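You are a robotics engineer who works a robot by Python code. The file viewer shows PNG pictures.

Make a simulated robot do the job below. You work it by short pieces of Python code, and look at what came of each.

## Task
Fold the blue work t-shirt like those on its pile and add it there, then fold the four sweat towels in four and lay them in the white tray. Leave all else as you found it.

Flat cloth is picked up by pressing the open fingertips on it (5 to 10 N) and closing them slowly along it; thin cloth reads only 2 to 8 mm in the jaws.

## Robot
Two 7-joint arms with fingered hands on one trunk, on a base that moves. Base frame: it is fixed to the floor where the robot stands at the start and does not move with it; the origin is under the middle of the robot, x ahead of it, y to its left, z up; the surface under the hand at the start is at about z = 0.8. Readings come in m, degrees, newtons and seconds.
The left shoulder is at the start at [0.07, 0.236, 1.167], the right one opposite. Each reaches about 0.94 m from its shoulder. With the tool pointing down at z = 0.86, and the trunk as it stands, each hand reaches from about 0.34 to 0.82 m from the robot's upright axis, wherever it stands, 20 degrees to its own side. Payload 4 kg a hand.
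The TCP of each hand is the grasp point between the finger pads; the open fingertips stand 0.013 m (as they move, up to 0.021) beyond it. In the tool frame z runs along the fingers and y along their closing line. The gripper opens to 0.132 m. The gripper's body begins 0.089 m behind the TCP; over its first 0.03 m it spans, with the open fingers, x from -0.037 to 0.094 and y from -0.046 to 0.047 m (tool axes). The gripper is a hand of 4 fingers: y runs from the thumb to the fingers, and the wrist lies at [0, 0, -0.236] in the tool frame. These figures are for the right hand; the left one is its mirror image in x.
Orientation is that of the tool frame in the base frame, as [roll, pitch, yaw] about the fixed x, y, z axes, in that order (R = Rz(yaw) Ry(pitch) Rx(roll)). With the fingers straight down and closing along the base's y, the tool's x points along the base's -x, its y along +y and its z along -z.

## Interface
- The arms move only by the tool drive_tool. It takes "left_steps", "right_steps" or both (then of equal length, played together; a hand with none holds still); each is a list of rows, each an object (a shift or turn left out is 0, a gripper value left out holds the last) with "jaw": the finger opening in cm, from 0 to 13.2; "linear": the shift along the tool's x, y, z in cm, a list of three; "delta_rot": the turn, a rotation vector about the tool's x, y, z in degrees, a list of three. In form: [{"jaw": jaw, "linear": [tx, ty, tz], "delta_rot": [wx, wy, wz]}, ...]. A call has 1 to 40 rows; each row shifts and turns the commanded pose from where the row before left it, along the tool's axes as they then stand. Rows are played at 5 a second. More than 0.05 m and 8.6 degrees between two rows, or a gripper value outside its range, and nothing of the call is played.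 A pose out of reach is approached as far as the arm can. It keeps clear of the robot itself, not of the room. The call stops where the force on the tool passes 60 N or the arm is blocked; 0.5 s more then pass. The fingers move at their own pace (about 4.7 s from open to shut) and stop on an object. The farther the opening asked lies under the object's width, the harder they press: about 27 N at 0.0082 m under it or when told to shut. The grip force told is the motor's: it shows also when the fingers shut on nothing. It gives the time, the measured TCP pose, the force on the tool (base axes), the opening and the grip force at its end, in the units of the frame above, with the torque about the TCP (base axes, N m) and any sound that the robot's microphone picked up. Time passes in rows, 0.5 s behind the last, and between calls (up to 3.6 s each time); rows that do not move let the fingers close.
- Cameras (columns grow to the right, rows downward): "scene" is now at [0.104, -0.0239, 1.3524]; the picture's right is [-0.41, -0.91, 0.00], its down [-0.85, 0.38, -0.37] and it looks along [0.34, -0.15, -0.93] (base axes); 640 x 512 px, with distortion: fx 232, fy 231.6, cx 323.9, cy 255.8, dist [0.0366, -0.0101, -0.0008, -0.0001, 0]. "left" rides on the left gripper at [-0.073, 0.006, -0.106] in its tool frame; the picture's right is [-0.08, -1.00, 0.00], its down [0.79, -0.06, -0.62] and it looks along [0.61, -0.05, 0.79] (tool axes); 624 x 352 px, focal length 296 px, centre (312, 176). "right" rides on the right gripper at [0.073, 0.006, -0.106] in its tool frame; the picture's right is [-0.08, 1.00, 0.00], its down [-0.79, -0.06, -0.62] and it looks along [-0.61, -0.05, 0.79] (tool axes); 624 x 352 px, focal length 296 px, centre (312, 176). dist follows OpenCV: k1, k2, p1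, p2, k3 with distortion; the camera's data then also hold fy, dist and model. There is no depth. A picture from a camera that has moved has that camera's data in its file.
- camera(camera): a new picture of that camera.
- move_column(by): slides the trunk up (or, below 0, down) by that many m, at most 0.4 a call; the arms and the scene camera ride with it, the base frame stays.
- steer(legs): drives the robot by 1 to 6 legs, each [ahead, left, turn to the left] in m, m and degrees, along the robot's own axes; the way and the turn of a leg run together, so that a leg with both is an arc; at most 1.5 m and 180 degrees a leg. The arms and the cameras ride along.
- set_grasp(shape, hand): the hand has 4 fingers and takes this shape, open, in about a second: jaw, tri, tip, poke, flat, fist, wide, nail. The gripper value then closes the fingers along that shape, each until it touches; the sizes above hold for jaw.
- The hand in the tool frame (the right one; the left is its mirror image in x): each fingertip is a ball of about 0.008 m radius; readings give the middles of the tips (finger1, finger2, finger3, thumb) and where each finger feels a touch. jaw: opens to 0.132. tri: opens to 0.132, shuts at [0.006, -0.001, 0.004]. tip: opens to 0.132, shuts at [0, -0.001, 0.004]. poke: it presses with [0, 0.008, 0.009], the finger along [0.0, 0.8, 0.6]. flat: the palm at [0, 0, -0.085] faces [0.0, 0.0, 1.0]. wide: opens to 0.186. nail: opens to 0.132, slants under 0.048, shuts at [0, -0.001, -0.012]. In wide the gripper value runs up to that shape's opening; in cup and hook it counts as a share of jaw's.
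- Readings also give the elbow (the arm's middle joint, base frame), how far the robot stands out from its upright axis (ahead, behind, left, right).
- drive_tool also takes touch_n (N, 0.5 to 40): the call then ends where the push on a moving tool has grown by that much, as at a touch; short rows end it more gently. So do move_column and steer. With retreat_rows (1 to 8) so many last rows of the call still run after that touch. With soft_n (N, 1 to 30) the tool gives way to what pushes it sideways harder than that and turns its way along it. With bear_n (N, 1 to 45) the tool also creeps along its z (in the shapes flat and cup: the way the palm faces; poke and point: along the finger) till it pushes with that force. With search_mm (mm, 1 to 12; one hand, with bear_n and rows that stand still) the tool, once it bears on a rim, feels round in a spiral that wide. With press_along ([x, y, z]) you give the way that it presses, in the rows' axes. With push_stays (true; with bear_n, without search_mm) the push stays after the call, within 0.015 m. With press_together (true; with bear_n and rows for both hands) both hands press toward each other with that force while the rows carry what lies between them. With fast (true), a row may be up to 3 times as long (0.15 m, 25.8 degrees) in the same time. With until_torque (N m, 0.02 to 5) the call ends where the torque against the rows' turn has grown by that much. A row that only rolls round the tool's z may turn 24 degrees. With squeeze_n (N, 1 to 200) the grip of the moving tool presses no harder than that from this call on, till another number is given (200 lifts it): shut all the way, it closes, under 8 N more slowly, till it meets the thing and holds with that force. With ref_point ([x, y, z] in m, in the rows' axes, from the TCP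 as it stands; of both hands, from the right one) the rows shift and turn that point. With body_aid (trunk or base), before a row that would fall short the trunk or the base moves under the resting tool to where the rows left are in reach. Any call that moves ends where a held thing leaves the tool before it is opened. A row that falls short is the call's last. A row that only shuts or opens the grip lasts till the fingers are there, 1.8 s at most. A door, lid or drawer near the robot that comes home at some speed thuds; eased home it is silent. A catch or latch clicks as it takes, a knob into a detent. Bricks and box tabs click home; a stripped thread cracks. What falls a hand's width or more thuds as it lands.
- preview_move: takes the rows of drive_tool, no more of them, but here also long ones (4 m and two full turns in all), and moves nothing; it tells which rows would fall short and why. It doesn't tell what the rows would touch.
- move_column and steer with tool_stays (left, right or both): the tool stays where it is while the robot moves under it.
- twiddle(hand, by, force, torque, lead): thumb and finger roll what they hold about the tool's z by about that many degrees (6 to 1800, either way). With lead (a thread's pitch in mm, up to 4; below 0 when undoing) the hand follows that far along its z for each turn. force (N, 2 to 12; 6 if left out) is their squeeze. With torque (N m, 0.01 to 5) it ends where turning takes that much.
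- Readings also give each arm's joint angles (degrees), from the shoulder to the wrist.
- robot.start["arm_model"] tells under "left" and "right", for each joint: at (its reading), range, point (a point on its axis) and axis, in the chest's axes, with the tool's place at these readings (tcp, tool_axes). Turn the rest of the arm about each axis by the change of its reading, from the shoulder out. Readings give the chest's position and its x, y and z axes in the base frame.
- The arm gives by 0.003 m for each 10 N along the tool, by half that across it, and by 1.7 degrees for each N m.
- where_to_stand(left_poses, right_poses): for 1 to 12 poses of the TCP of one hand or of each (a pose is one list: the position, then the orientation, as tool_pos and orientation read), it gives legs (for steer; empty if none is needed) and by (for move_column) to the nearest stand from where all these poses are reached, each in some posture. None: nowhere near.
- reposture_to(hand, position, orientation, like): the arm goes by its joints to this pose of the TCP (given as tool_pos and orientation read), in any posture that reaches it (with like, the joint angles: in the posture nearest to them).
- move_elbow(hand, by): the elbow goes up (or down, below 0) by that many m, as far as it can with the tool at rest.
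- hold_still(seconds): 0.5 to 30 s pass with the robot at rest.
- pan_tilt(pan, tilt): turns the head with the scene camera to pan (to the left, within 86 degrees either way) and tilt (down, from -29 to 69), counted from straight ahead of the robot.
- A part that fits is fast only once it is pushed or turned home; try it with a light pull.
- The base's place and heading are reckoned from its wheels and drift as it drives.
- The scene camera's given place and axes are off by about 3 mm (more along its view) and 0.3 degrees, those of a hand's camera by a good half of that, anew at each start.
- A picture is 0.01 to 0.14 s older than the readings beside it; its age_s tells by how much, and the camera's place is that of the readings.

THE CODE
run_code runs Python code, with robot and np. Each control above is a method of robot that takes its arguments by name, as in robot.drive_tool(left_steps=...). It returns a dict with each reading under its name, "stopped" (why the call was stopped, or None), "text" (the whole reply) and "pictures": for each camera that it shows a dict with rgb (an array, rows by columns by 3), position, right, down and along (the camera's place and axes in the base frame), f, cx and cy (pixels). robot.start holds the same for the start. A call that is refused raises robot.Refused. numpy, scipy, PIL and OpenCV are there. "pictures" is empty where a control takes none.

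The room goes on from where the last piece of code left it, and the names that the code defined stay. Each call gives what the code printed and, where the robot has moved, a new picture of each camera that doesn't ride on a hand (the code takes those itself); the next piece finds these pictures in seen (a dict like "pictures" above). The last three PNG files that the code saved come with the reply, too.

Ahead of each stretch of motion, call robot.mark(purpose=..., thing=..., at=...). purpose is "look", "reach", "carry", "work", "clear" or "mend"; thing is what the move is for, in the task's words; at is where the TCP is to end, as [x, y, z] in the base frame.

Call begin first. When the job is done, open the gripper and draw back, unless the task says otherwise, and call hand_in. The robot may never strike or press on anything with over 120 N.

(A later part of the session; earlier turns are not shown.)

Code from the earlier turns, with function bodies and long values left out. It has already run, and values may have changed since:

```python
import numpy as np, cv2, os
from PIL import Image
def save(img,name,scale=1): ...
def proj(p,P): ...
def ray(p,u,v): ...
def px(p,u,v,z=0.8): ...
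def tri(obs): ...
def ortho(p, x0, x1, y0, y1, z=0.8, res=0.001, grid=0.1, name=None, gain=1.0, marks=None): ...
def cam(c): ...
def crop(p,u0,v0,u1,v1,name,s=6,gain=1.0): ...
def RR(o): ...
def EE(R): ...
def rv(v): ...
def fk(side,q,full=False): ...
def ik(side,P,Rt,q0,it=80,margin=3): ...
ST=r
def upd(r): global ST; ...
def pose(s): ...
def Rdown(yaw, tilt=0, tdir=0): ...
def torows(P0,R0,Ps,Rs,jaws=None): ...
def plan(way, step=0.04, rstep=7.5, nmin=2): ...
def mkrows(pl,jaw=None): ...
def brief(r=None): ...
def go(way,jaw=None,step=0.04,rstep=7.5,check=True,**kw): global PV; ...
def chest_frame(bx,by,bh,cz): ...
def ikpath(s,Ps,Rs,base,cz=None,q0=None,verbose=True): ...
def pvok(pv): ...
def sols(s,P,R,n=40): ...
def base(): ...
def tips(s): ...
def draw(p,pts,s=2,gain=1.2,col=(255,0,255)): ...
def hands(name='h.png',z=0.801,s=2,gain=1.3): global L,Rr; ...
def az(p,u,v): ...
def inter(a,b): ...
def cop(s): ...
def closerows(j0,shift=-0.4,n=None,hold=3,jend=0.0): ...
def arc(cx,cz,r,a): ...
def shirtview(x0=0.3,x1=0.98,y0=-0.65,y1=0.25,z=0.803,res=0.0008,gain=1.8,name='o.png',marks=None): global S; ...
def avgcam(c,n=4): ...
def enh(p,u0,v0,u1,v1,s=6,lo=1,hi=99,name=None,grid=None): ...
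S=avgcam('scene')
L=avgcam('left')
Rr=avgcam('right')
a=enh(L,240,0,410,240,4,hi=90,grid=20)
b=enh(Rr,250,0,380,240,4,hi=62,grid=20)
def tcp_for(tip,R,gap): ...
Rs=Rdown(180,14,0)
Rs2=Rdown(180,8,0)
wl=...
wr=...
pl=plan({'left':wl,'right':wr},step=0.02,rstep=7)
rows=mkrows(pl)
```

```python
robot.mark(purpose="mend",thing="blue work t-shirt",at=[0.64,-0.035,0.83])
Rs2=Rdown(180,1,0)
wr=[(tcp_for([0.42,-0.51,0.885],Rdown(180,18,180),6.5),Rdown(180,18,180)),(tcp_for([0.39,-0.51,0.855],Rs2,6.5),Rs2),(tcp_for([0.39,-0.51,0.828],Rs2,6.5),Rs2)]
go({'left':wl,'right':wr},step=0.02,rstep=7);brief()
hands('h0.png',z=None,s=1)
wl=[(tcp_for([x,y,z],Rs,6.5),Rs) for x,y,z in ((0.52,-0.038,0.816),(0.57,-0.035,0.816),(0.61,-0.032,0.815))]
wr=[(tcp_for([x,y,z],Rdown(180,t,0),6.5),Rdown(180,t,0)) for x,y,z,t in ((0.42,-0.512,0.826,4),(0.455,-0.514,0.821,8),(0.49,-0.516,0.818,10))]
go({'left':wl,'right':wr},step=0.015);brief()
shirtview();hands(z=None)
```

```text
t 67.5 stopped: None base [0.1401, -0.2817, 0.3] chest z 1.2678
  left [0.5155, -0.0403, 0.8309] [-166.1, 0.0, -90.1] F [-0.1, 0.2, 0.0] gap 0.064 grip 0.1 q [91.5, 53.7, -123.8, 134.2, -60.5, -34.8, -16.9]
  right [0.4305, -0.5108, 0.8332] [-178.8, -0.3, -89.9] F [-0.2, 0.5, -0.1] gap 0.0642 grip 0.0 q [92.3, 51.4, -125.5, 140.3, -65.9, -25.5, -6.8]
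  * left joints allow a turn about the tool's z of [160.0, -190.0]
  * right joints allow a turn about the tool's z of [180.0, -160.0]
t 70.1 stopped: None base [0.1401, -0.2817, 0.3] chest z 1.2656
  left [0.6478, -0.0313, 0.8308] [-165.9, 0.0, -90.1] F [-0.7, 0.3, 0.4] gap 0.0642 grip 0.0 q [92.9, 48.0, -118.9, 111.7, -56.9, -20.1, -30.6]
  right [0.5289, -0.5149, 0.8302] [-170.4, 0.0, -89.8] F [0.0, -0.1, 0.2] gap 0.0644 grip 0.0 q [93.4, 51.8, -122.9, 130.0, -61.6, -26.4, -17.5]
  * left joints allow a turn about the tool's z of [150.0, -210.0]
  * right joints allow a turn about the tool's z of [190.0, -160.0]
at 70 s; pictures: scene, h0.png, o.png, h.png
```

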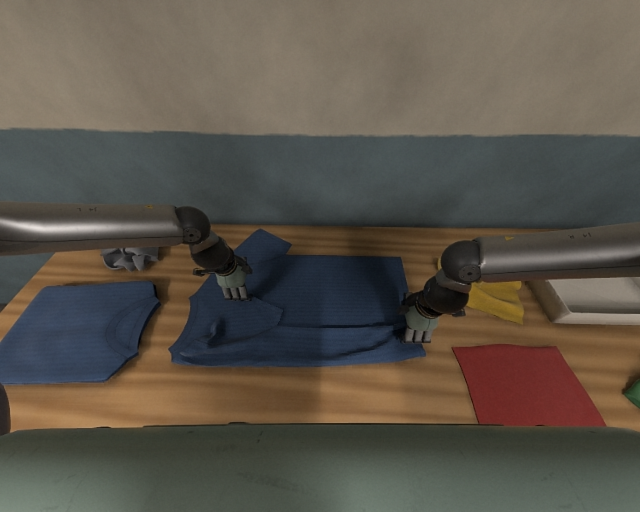

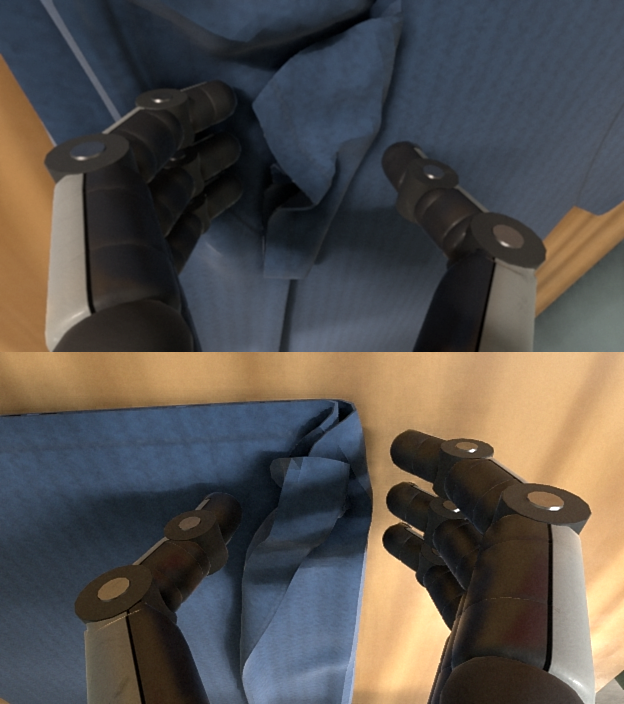

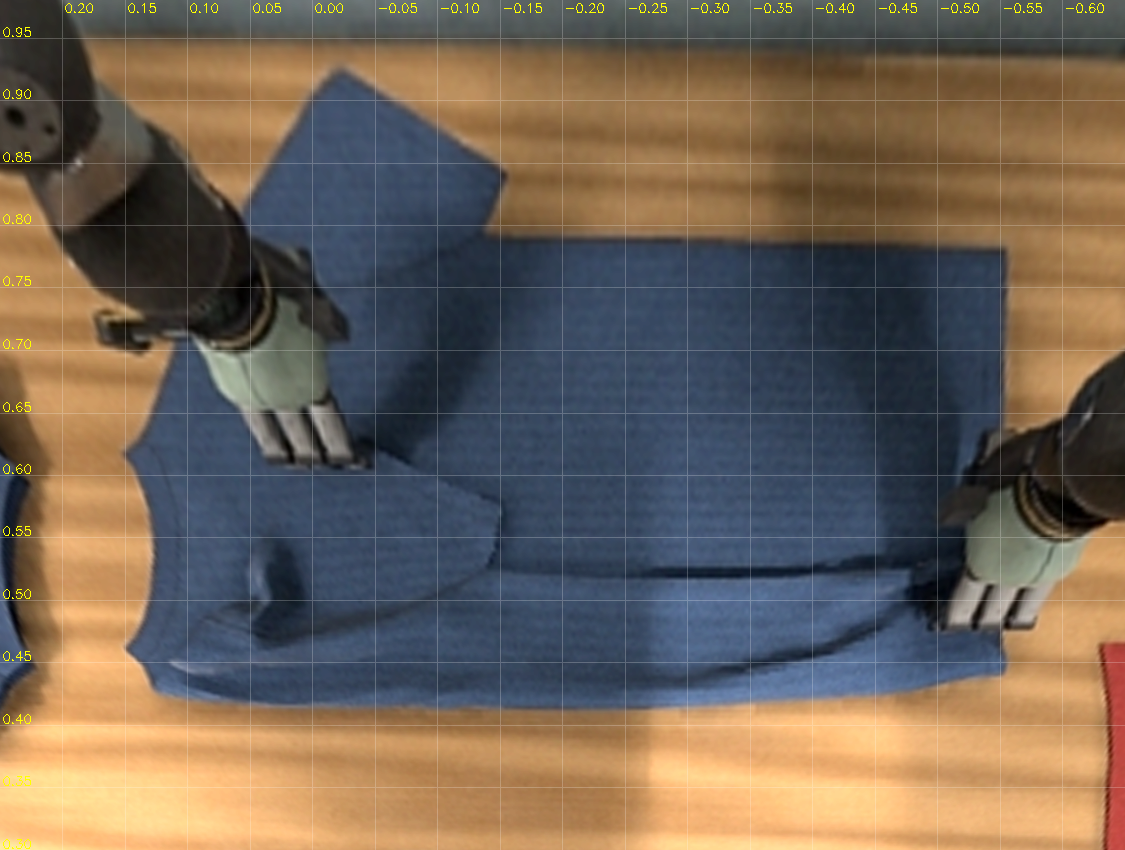

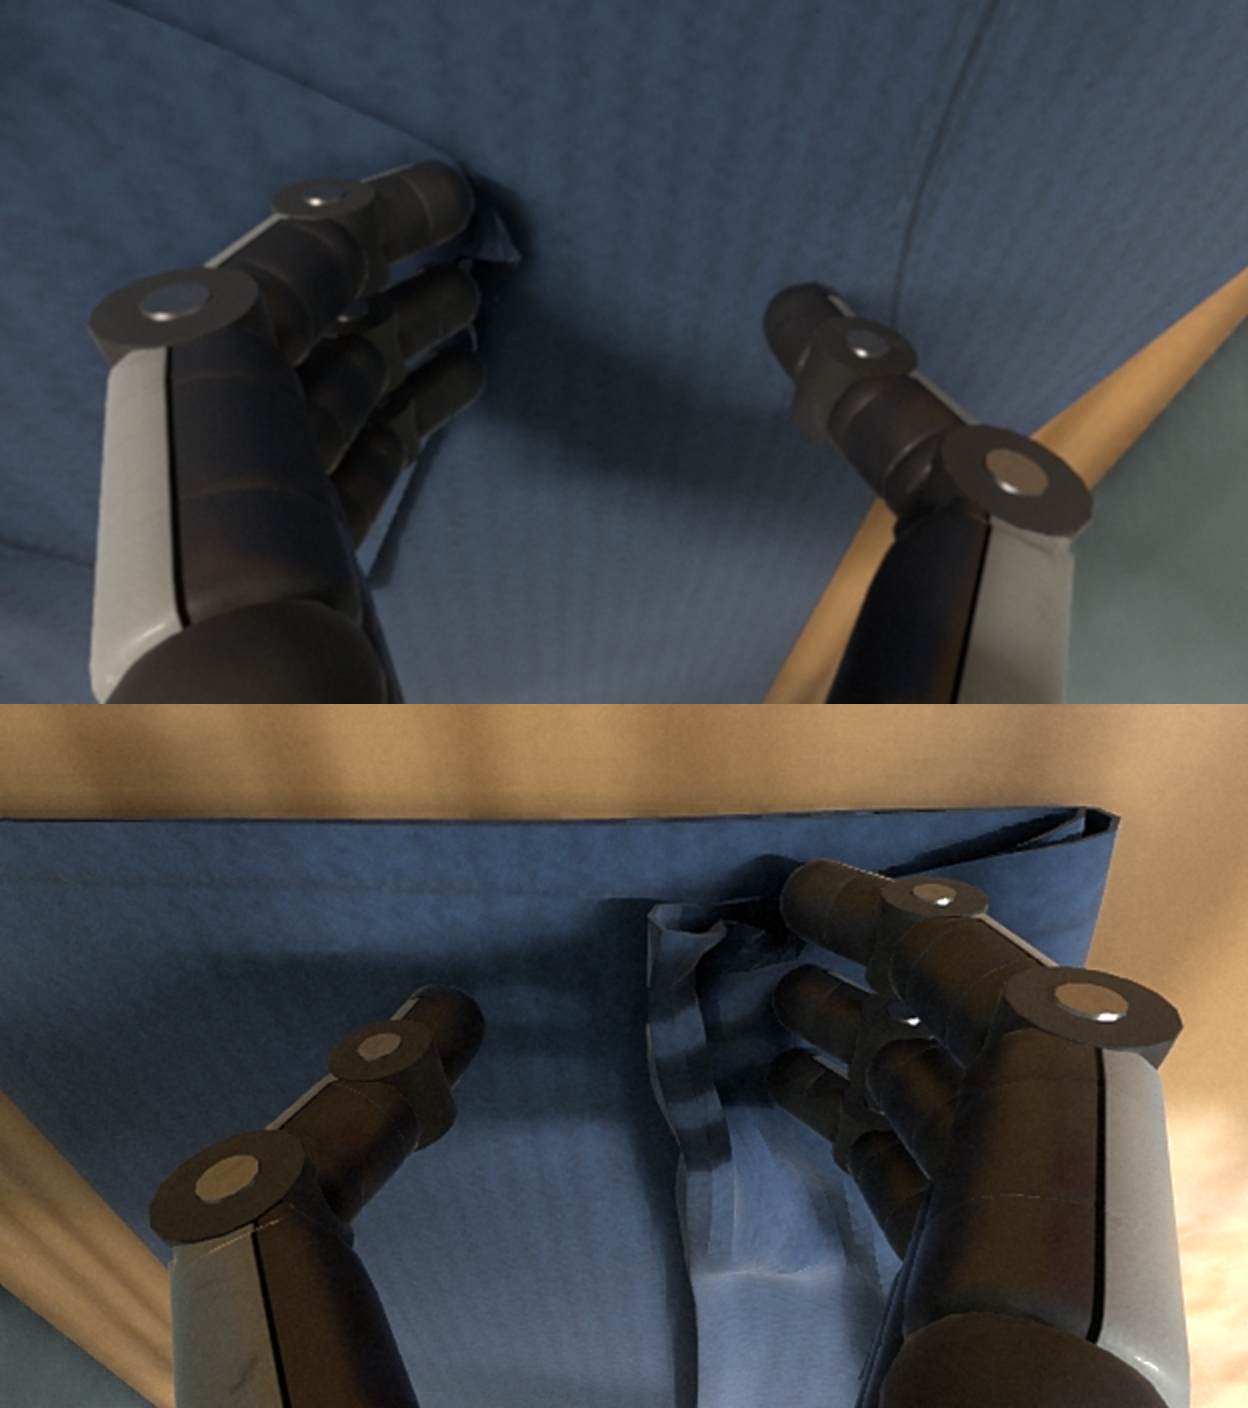

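```python
Rl=Rdown(180,14,0)
go({'left':[(tcp_for([0.645,-0.028,0.815],Rl,6.5),Rl),(tcp_for([0.675,-0.025,0.83],Rl,6.5),Rl),([0.76,-0.028,0.88],Rdown(185,5,0))]},step=0.02);brief()
Rr=avgcam('right');S=avgcam('scene')
enh(Rr,290,30,580,352,4,hi=70,grid=20,name='c1.png')
enh(S,340,290,450,375,10,hi=60,grid=10,name='c2.png')
print(px(Rr,325,101,0.808),px(Rr,330,105,0.822),px(Rr,362,115,0.822),px(Rr,558,57,0.808))
shirtview()
```

```text
t 72.5 stopped: None base [0.1401, -0.2817, 0.3] chest z 1.2671
  left [0.7598, -0.028, 0.8797] [-175.3, -0.5, -84.7] F [-0.4, -0.1, 0.1] gap 0.064 grip 0.1 q [96.0, 33.3, -115.1, 79.1, -66.1, 5.5, -38.1]
  right [0.5286, -0.5153, 0.83] [-170.4, 0.0, -89.8] F [0.0, 0.1, 0.0] gap 0.0642 grip 0.0 q [93.2, 51.8, -123.0, 129.9, -61.4, -26.6, -17.7]
  * left joints allow a turn about the tool's z of [150.0, -220.0]
[ 0.52471228 -0.53241312  0.808     ] [ 0.52059111 -0.53698838  0.822     ] [ 0.50757807 -0.53263391  0.822     ] [ 0.43723351 -0.54968218  0.808     ]
at 72 s; pictures: scene, c1.png, c2.png, o.png
```

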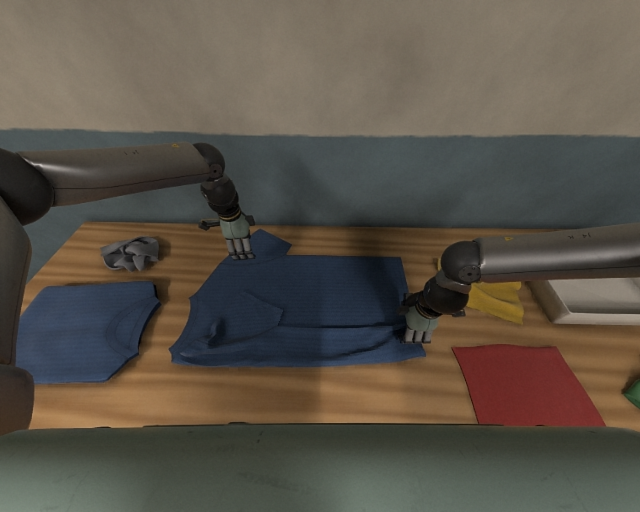

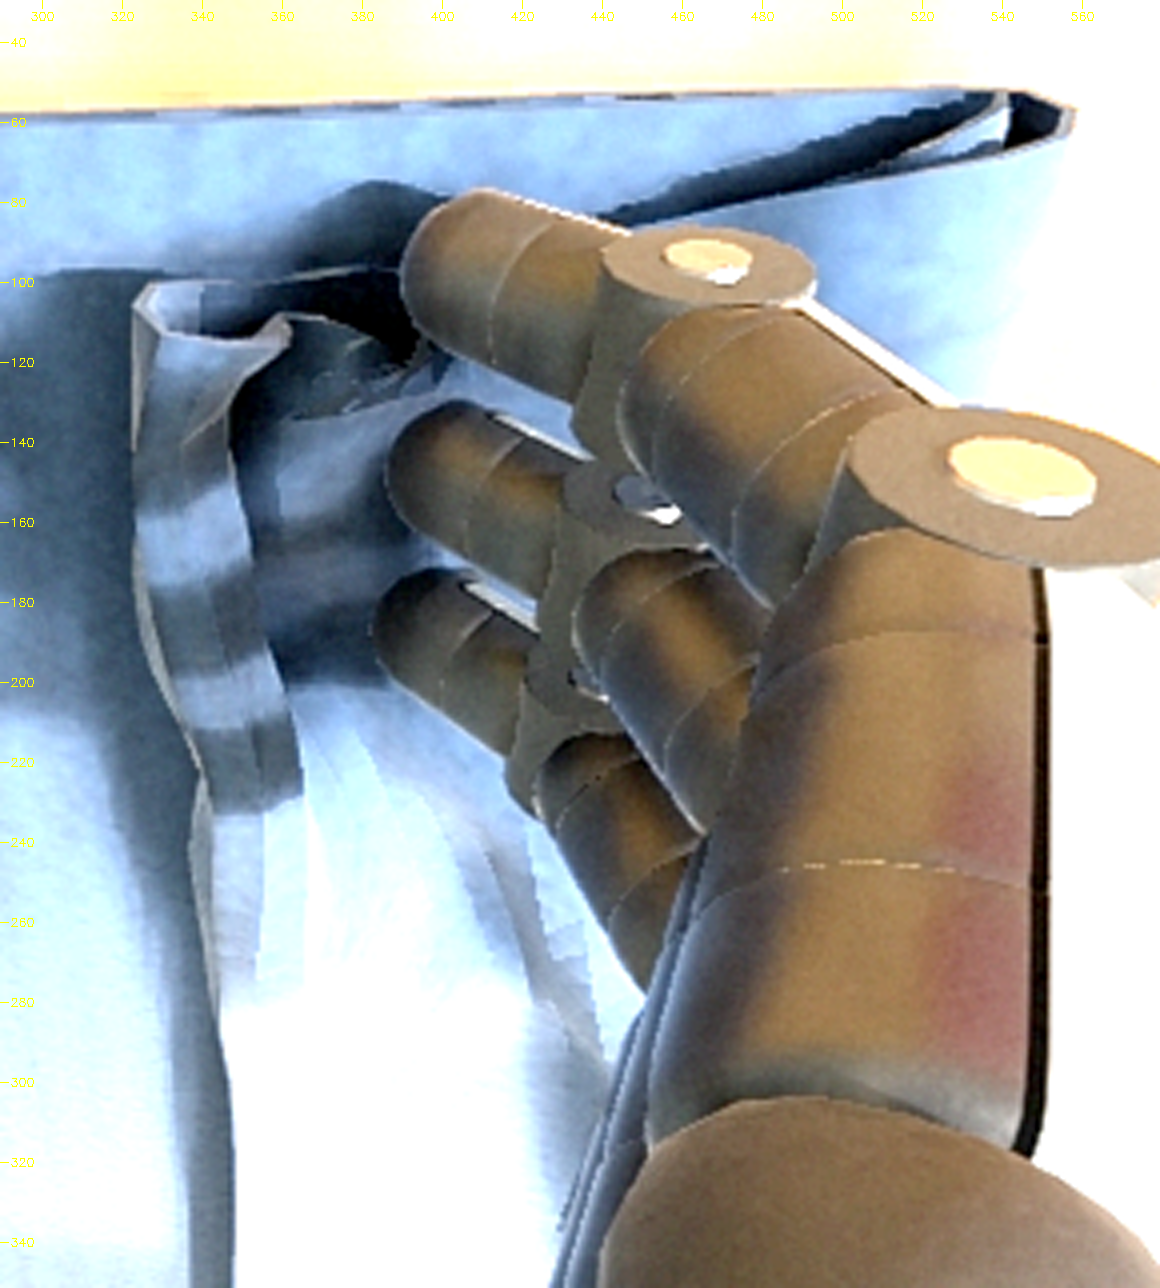

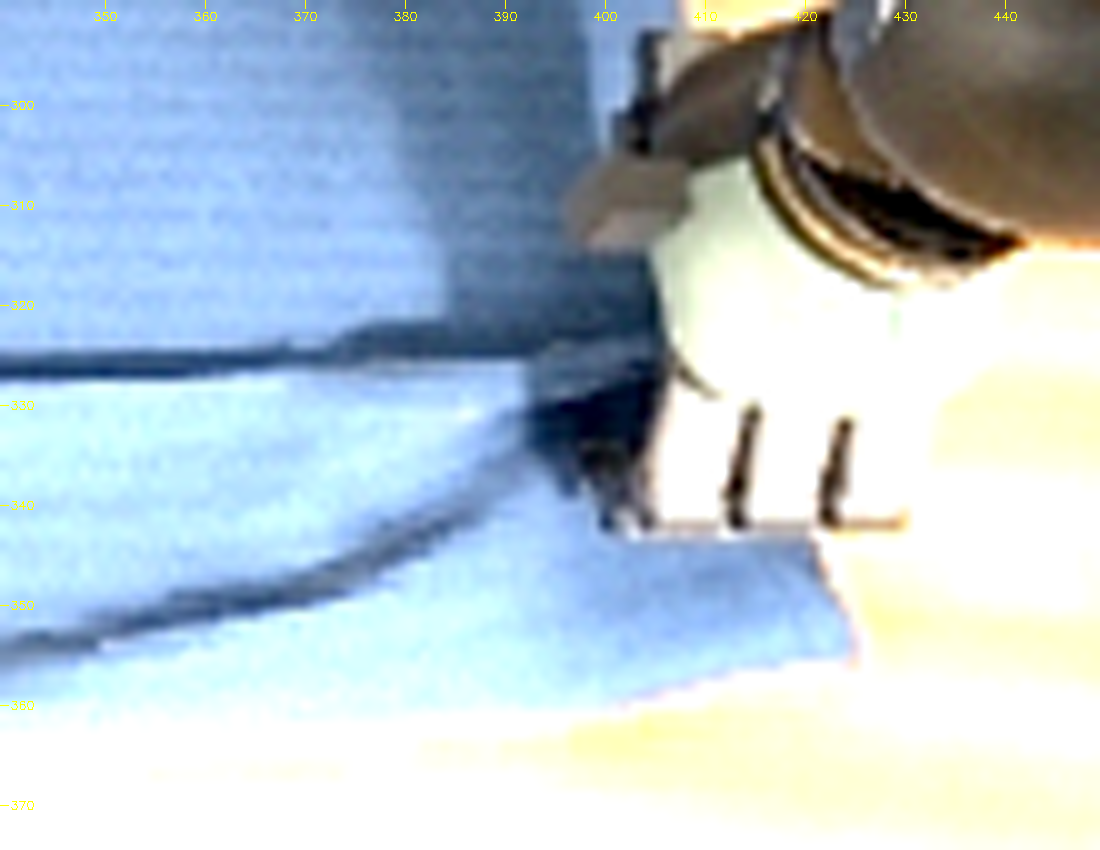

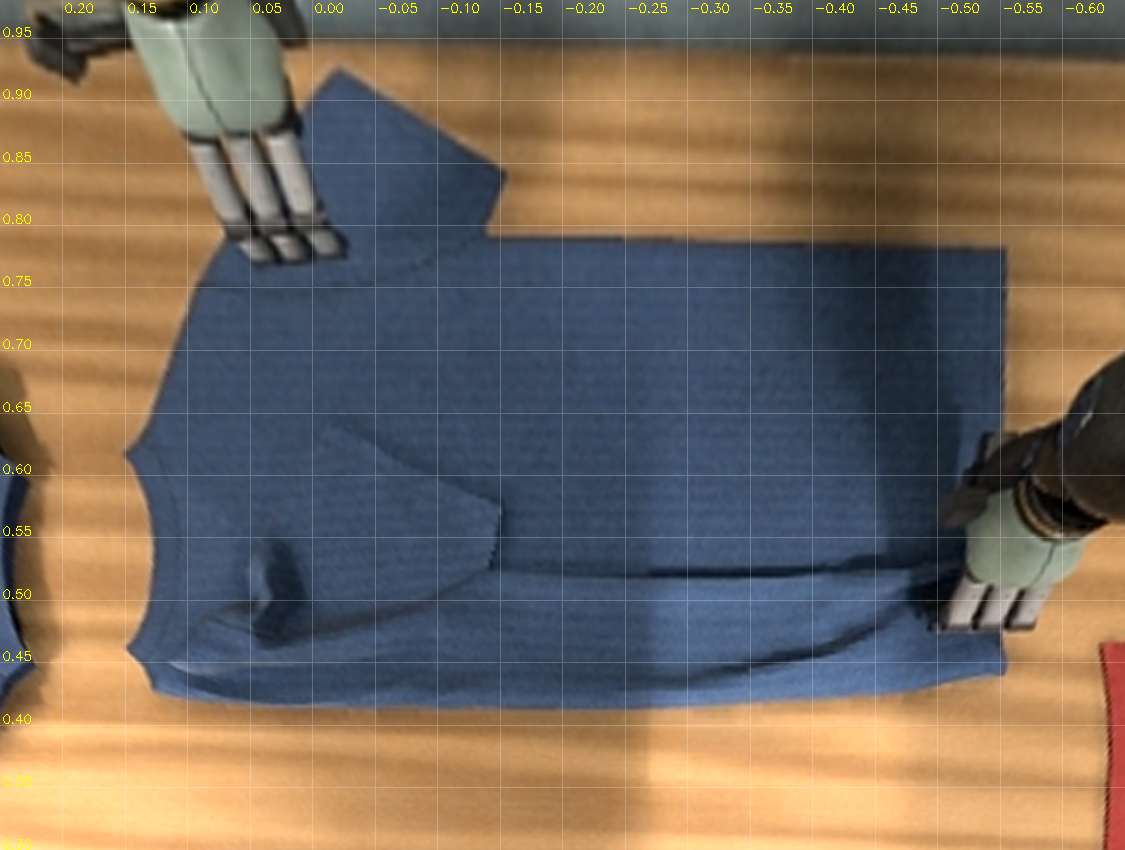

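```python
robot.mark(purpose="mend",thing="blue work t-shirt",at=[0.515,-0.517,0.823])
pl=plan({'right':[([0.512,-0.517,0.823],Rdown(181))]},nmin=12)
rows=mkrows(pl,[list(np.linspace(6.4,0,13)[1:])][0]);rows['right_steps']+= [{'jaw':0.0}]*3
upd(robot.drive_tool(**rows,squeeze_n=10));brief()
a=draw(cam('right'),[],1,1.5)
go({'right':[([0.505,-0.517,0.855],None),([0.46,-0.518,0.885],Rdown(181,8,180)),([0.395,-0.52,0.875],Rdown(181,18,180))]},step=0.02);brief()
save(np.vstack([a,draw(cam('right'),[],1,1.5)]),'h.png',2)
shirtview()
```

```text
t 76.0 stopped: None base [0.1401, -0.2817, 0.3] chest z 1.2671
  left [0.7597, -0.0276, 0.8794] [-175.2, -0.5, -84.8] F [-0.3, 0.2, -0.1] gap 0.064 grip 0.0 q [96.0, 33.5, -115.1, 79.3, -66.0, 5.3, -38.1]
  right [0.5123, -0.5169, 0.8234] [-179.9, 0.2, -89.1] F [0.3, 0.2, 1.0] gap 0.0 grip 9.8 q [92.9, 50.3, -122.0, 125.6, -63.7, -15.3, -19.7]
  * left_mean force [-0.31, 0.29, -0.1]
  * right_mean force [0.06, 0.26, 0.77]
  * right joints allow a turn about the tool's z of [190.0, -150.0]
t 78.4 stopped: None base [0.1401, -0.2817, 0.3] chest z 1.2672
  left [0.76, -0.028, 0.8798] [-175.2, -0.5, -84.8] F [-0.3, 0.2, -0.3] gap 0.064 grip 0.2 q [96.0, 33.4, -115.1, 79.2, -66.0, 5.3, -38.1]
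  right [0.3943, -0.5203, 0.8742] [161.8, 0.3, -89.1] F [0.1, 0.3, 0.1] gap 0.0 grip 9.9 q [97.7, 53.2, -121.7, 137.1, -71.8, 2.7, -10.7]
  * right joints allow a turn about the tool's z of [180.0, -160.0]
at 79 s; pictures: scene, h.png, o.png
```

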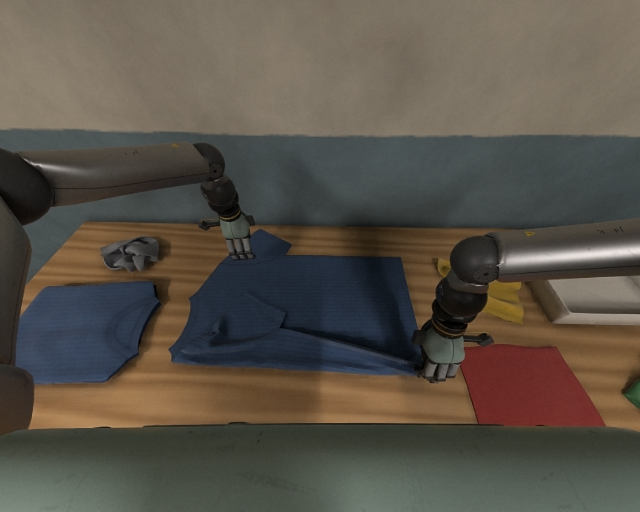

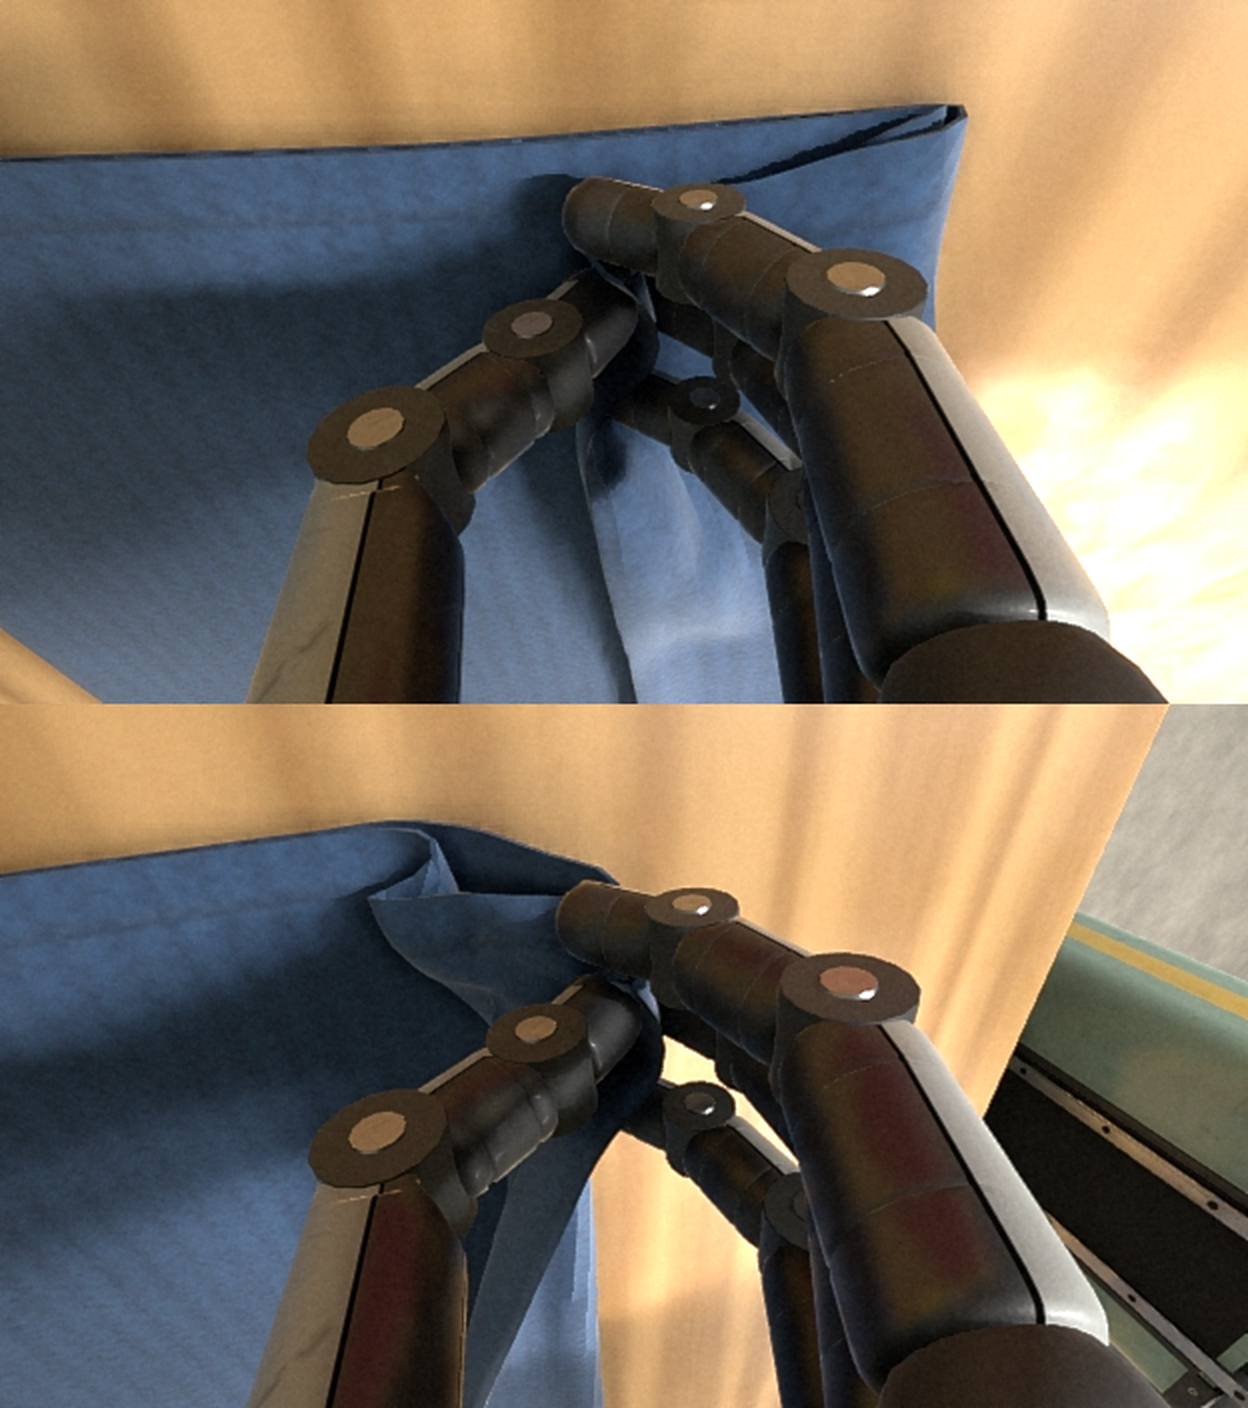

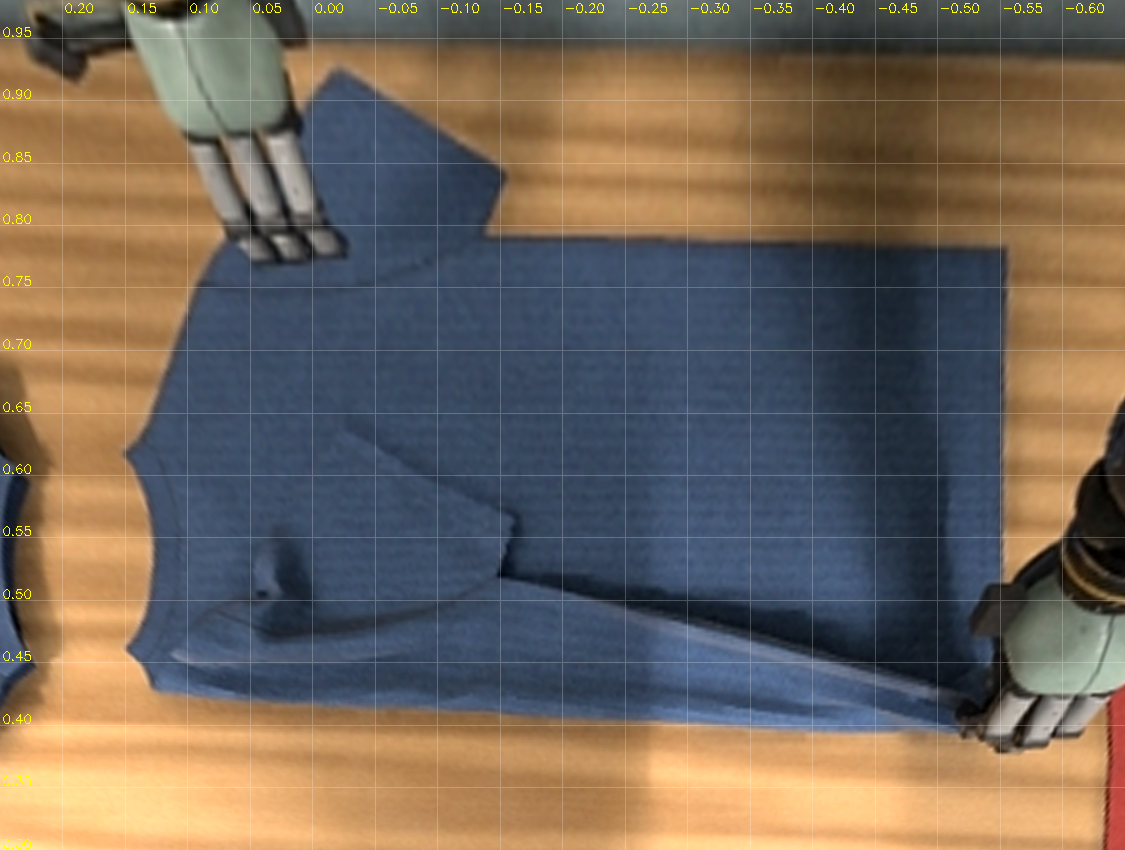

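```python
robot.mark(purpose="work",thing="blue work t-shirt",at=[0.483,-0.522,0.83])
go({'right':[([0.345,-0.52,0.85],Rdown(181,32,180)),([0.385,-0.521,0.864],Rdown(181,34,180)),([0.44,-0.522,0.856],Rdown(181,42,180)),([0.483,-0.522,0.831],Rdown(181,50,180))]},step=0.018,rstep=6);brief()
save(draw(cam('right'),[],2,1.5),'h.png')
shirtview()
```

```text
t 81.8 stopped: None base [0.1401, -0.2817, 0.3] chest z 1.2671
  left [0.76, -0.0278, 0.88] [-175.2, -0.5, -84.8] F [0.0, 0.2, -0.1] gap 0.064 grip 0.0 q [96.1, 33.5, -115.1, 79.4, -66.0, 5.3, -38.1]
  right [0.4833, -0.5218, 0.832] [130.3, 0.7, -89.5] F [0.1, 0.0, 0.1] gap 0.0 grip 10.0 q [91.4, 22.4, -137.9, 82.7, -74.6, 48.5, -44.1]
  * right joints allow a turn about the tool's z of [220.0, -130.0]
at 82 s; pictures: scene, h.png, o.png
```

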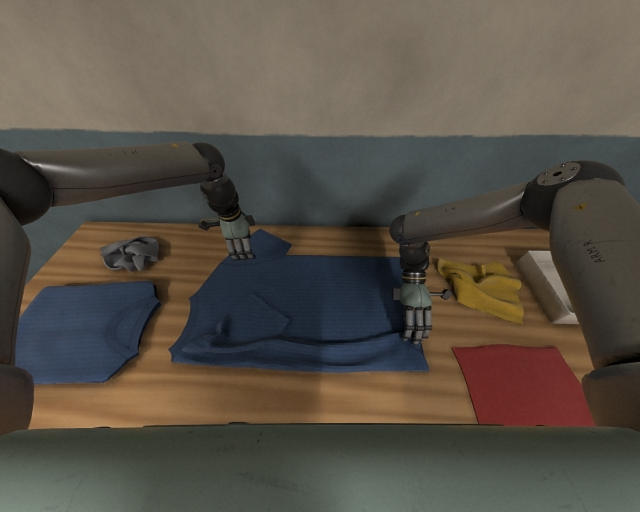

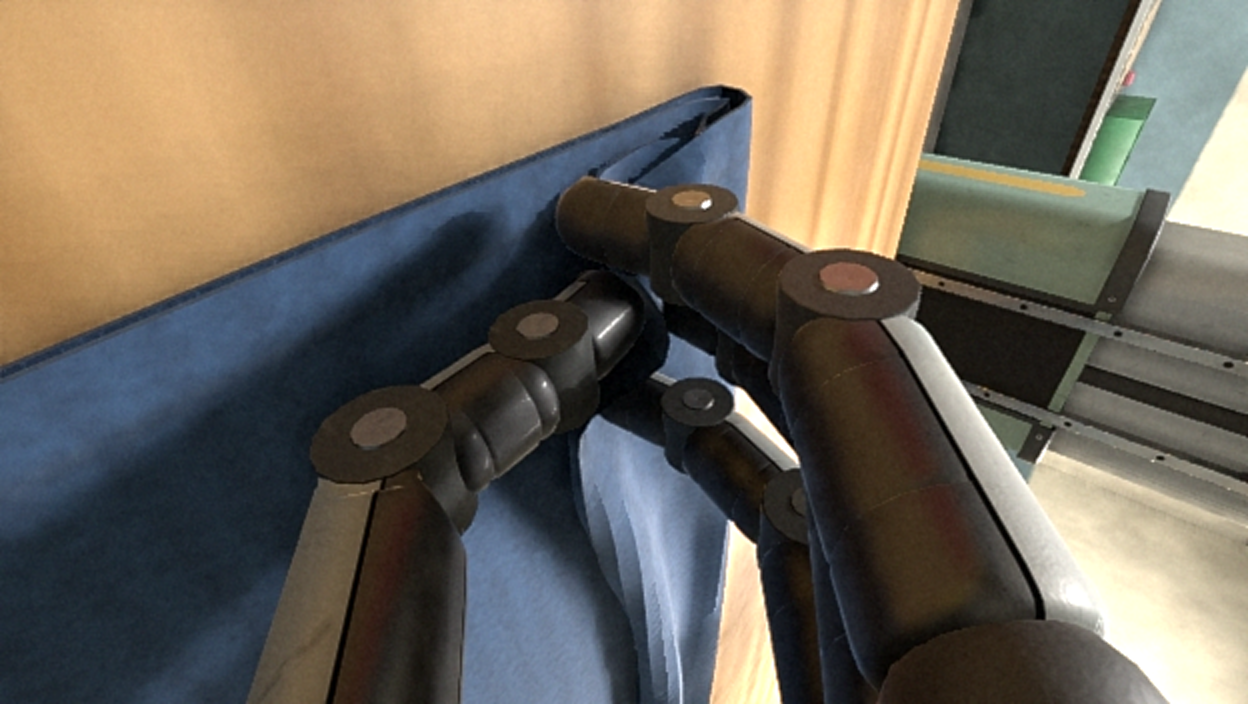

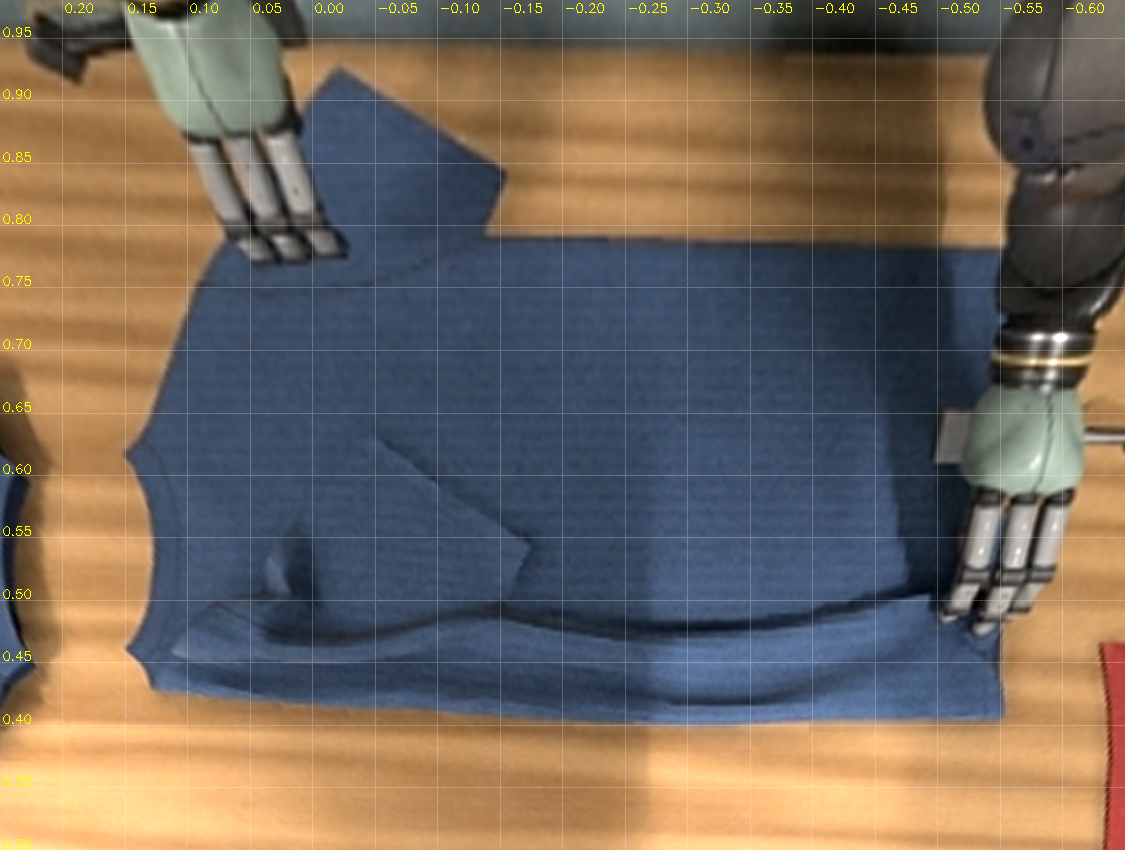

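```python
robot.mark(purpose="work",thing="blue work t-shirt",at=[0.488,-0.538,0.83])
go({'right':[([0.488,-0.538,0.83],None)]},step=0.008)
robot.mark(purpose="clear",thing="blue work t-shirt",at=[0.545,-0.538,0.88])
op=[{'jaw':j,'linear':[0,0.25,0]} for j in (0.6,1.2,1.8,2.4)]
bk=[{'jaw':j,'linear':[0,-0.1,-1.3]} for j in (3.0,3.6,4.2,4.8,5.0)]
upd(robot.drive_tool(right_steps=op+bk));brief()
save(draw(cam('right'),[],2,1.5),'h.png')
shirtview()
```

```text
t 85.1 stopped: None base [0.1401, -0.2817, 0.3] chest z 1.2691
  left [0.7601, -0.0279, 0.8799] [-175.2, -0.5, -84.8] F [-0.3, 0.1, -0.1] gap 0.064 grip 0.1 q [95.8, 33.4, -115.1, 79.2, -65.8, 5.2, -38.1]
  right [0.5351, -0.5381, 0.8757] [130.4, 0.7, -89.4] F [0.2, -0.3, 0.0] gap 0.0456 grip 0.0 q [96.7, 15.5, -146.7, 72.9, -79.1, 60.2, -56.0]
  * right joints allow a turn about the tool's z of [230.0, -110.0]
at 85 s; pictures: scene, h.png, o.png
```

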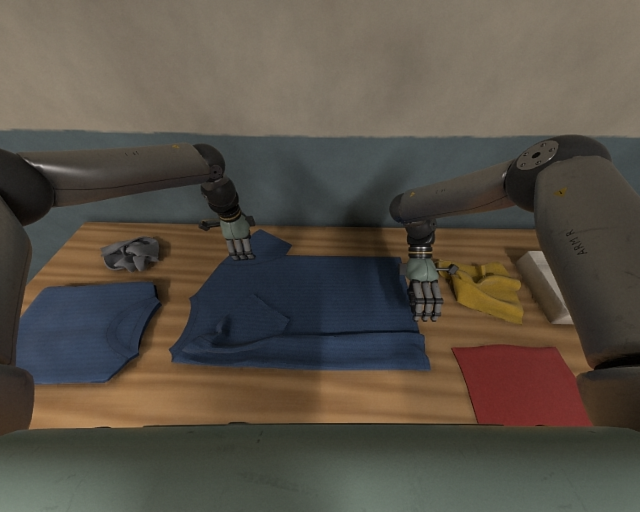

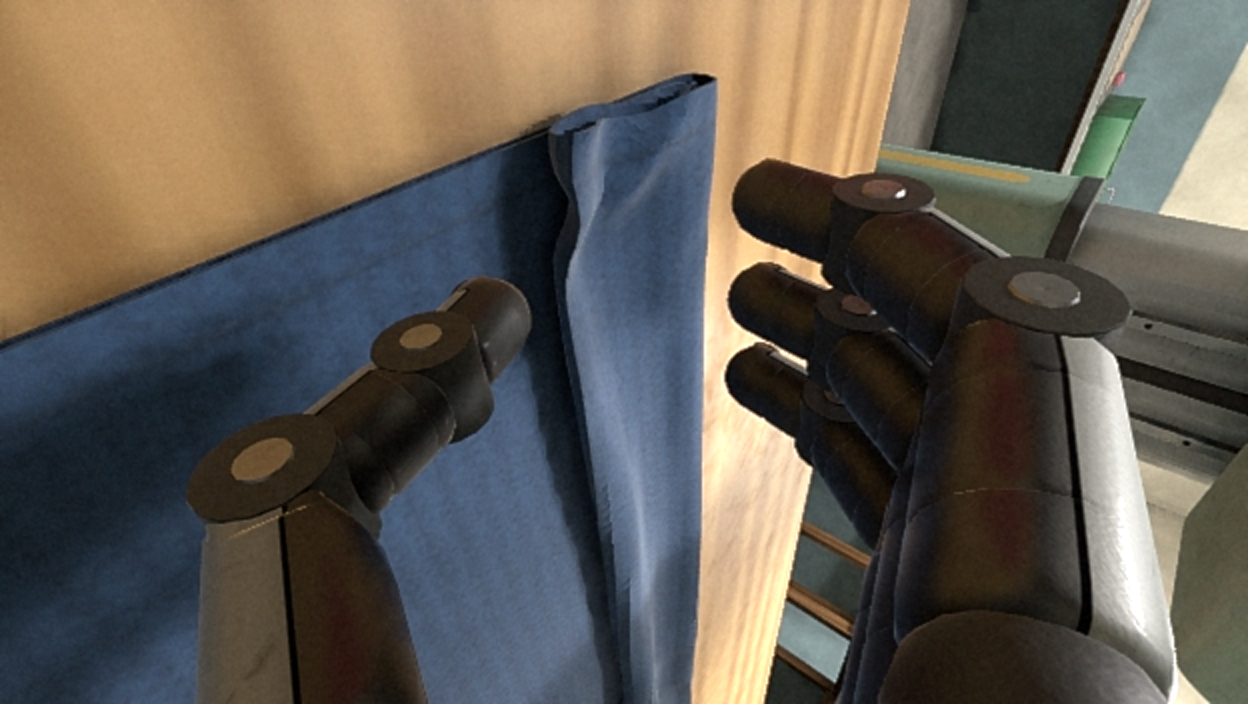

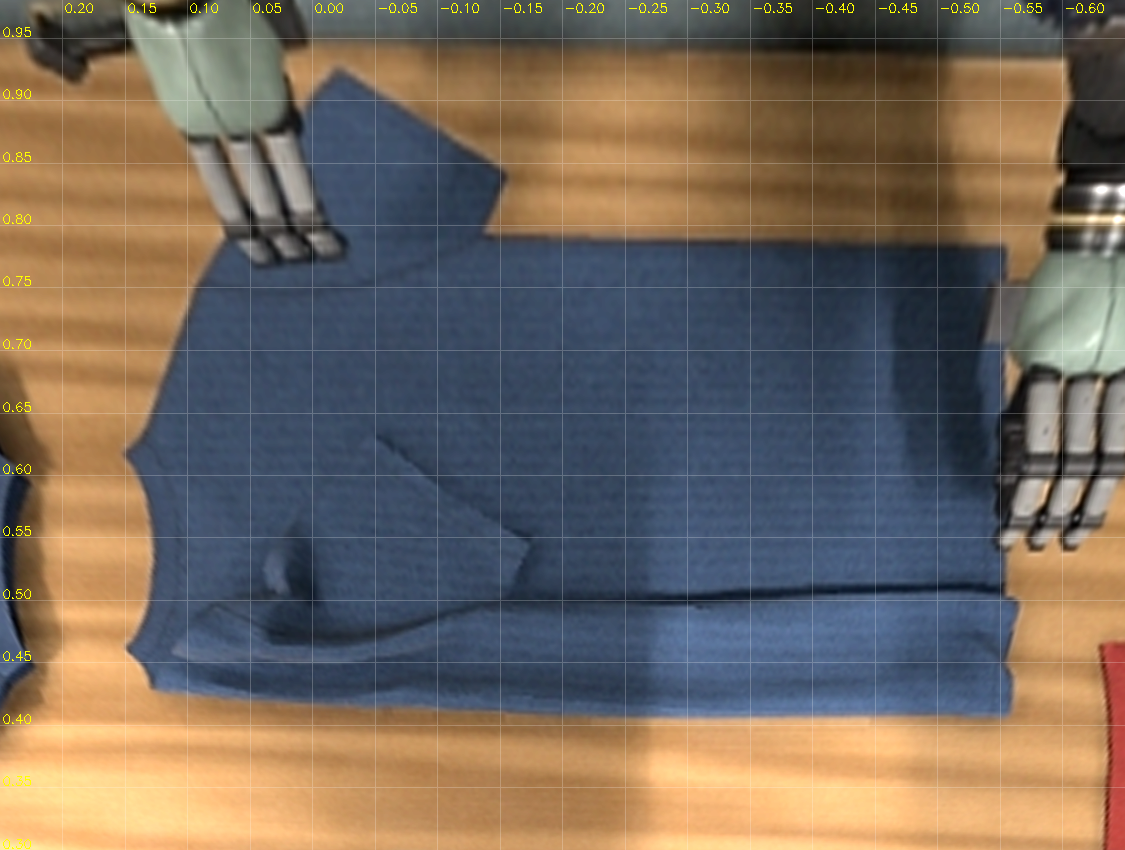

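```python
def tryplan(way,**k):
    pl=plan(way,**k);rows=mkrows(pl);pv=robot.preview_move(**rows);print(len(next(iter(rows.values()))),pv['text'].split('\n')[0] if pvok(pv) else [ (k,v) for k,v in pv.items() if 'short' in k]);return pvok(pv)
for x in (0.85,0.86,0.868):
    tryplan({'left':[([x,-0.032,0.85],Rdown(188)),([x,-0.032,0.812],Rdown(188))]})
L=cam('left');save(draw(L,[],2,1.5),'h.png')
```

```text
5 every row is in reach
5 [('left hand would fall short', 'row 4 (row 4: joint 3 at its end (1 is at the shoulder); short by 0.007 m and 0.0 degrees; another posture of the arm reaches the last pose; with body_aid the robot looks for a place from which the rows are in reach)')]
5 [('left hand would fall short', 'row 4, 5 (row 4: joint 3 at its end (1 is at the shoulder); short by 0.017 m and 1.0 degrees; another posture of the arm reaches the last pose; with body_aid the robot looks for a place from which the rows are in reach)')]
at 85 s; pictures: scene, h.png
```

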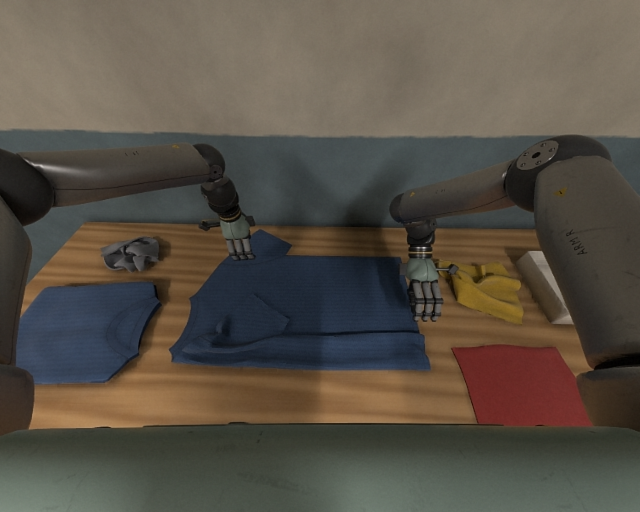

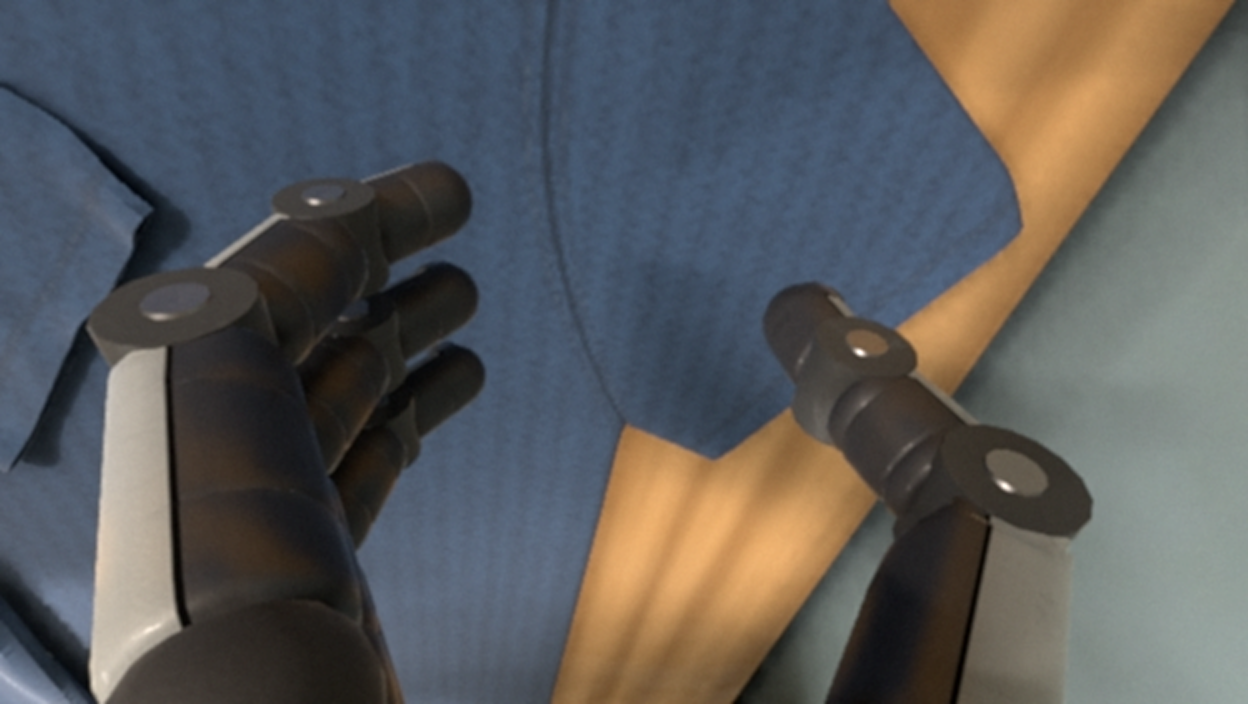

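```python
print('tip',px(L,1020/2,228/2,0.802),px(L,1013/2,180/2,0.802))
robot.mark(purpose="reach",thing="blue work t-shirt",at=[0.865,-0.03,0.814])
go({'left':[([0.81,-0.03,0.905],Rdown(188,2,0)),([0.86,-0.03,0.92],Rdown(188))],'right':[([0.64,-0.52,0.93],Rdown(181,20,180)),([0.76,-0.50,0.96],Rdown(181))]},jaw={'left':5.5,'right':6.5},step=0.035)
upd(robot.move_column(by=-0.07));brief()
for x in (0.86,0.865,0.87):
    tryplan({'left':[([x,-0.03,0.83],Rdown(188)),([x,-0.03,0.812],Rdown(188))]})
hands()
```

```text
tip [ 0.91138523 -0.02691164  0.802     ] [ 0.89788359 -0.01063141  0.802     ]
t 89.6 stopped: None base [0.1401, -0.2817, 0.3] chest z 1.1975
  left [0.8594, -0.0297, 0.8511] [-179.8, 0.1, -82.1] F [0.1, 0.2, 0.3] gap 0.0552 grip 0.0 q [92.1, 2.4, -139.8, 20.8, -69.6, 46.4, -55.8]
  right [0.7597, -0.5004, 0.8903] [-180.0, 0.1, -88.9] F [-0.1, 0.3, 0.3] gap 0.0644 grip 0.1 q [109.5, 25.7, -125.4, 78.3, -67.0, 22.4, -39.3]
2 every row is in reach
2 [('left hand would fall short', 'row 2 (row 2: joint 3 at its end (1 is at the shoulder); short by 0.018 m and 0.0 degrees; another posture of the arm reaches the last pose; with body_aid the robot looks for a place from which the rows are in reach)')]
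2 [('left hand would fall short', 'row 1 (row 1: joint 3 at its end (1 is at the shoulder); short by 0.008 m and 0.0 degrees; another posture of the arm reaches the last pose; with body_aid the robot looks for a place from which the rows are in reach)')]
at 90 s; pictures: scene, h.png
```

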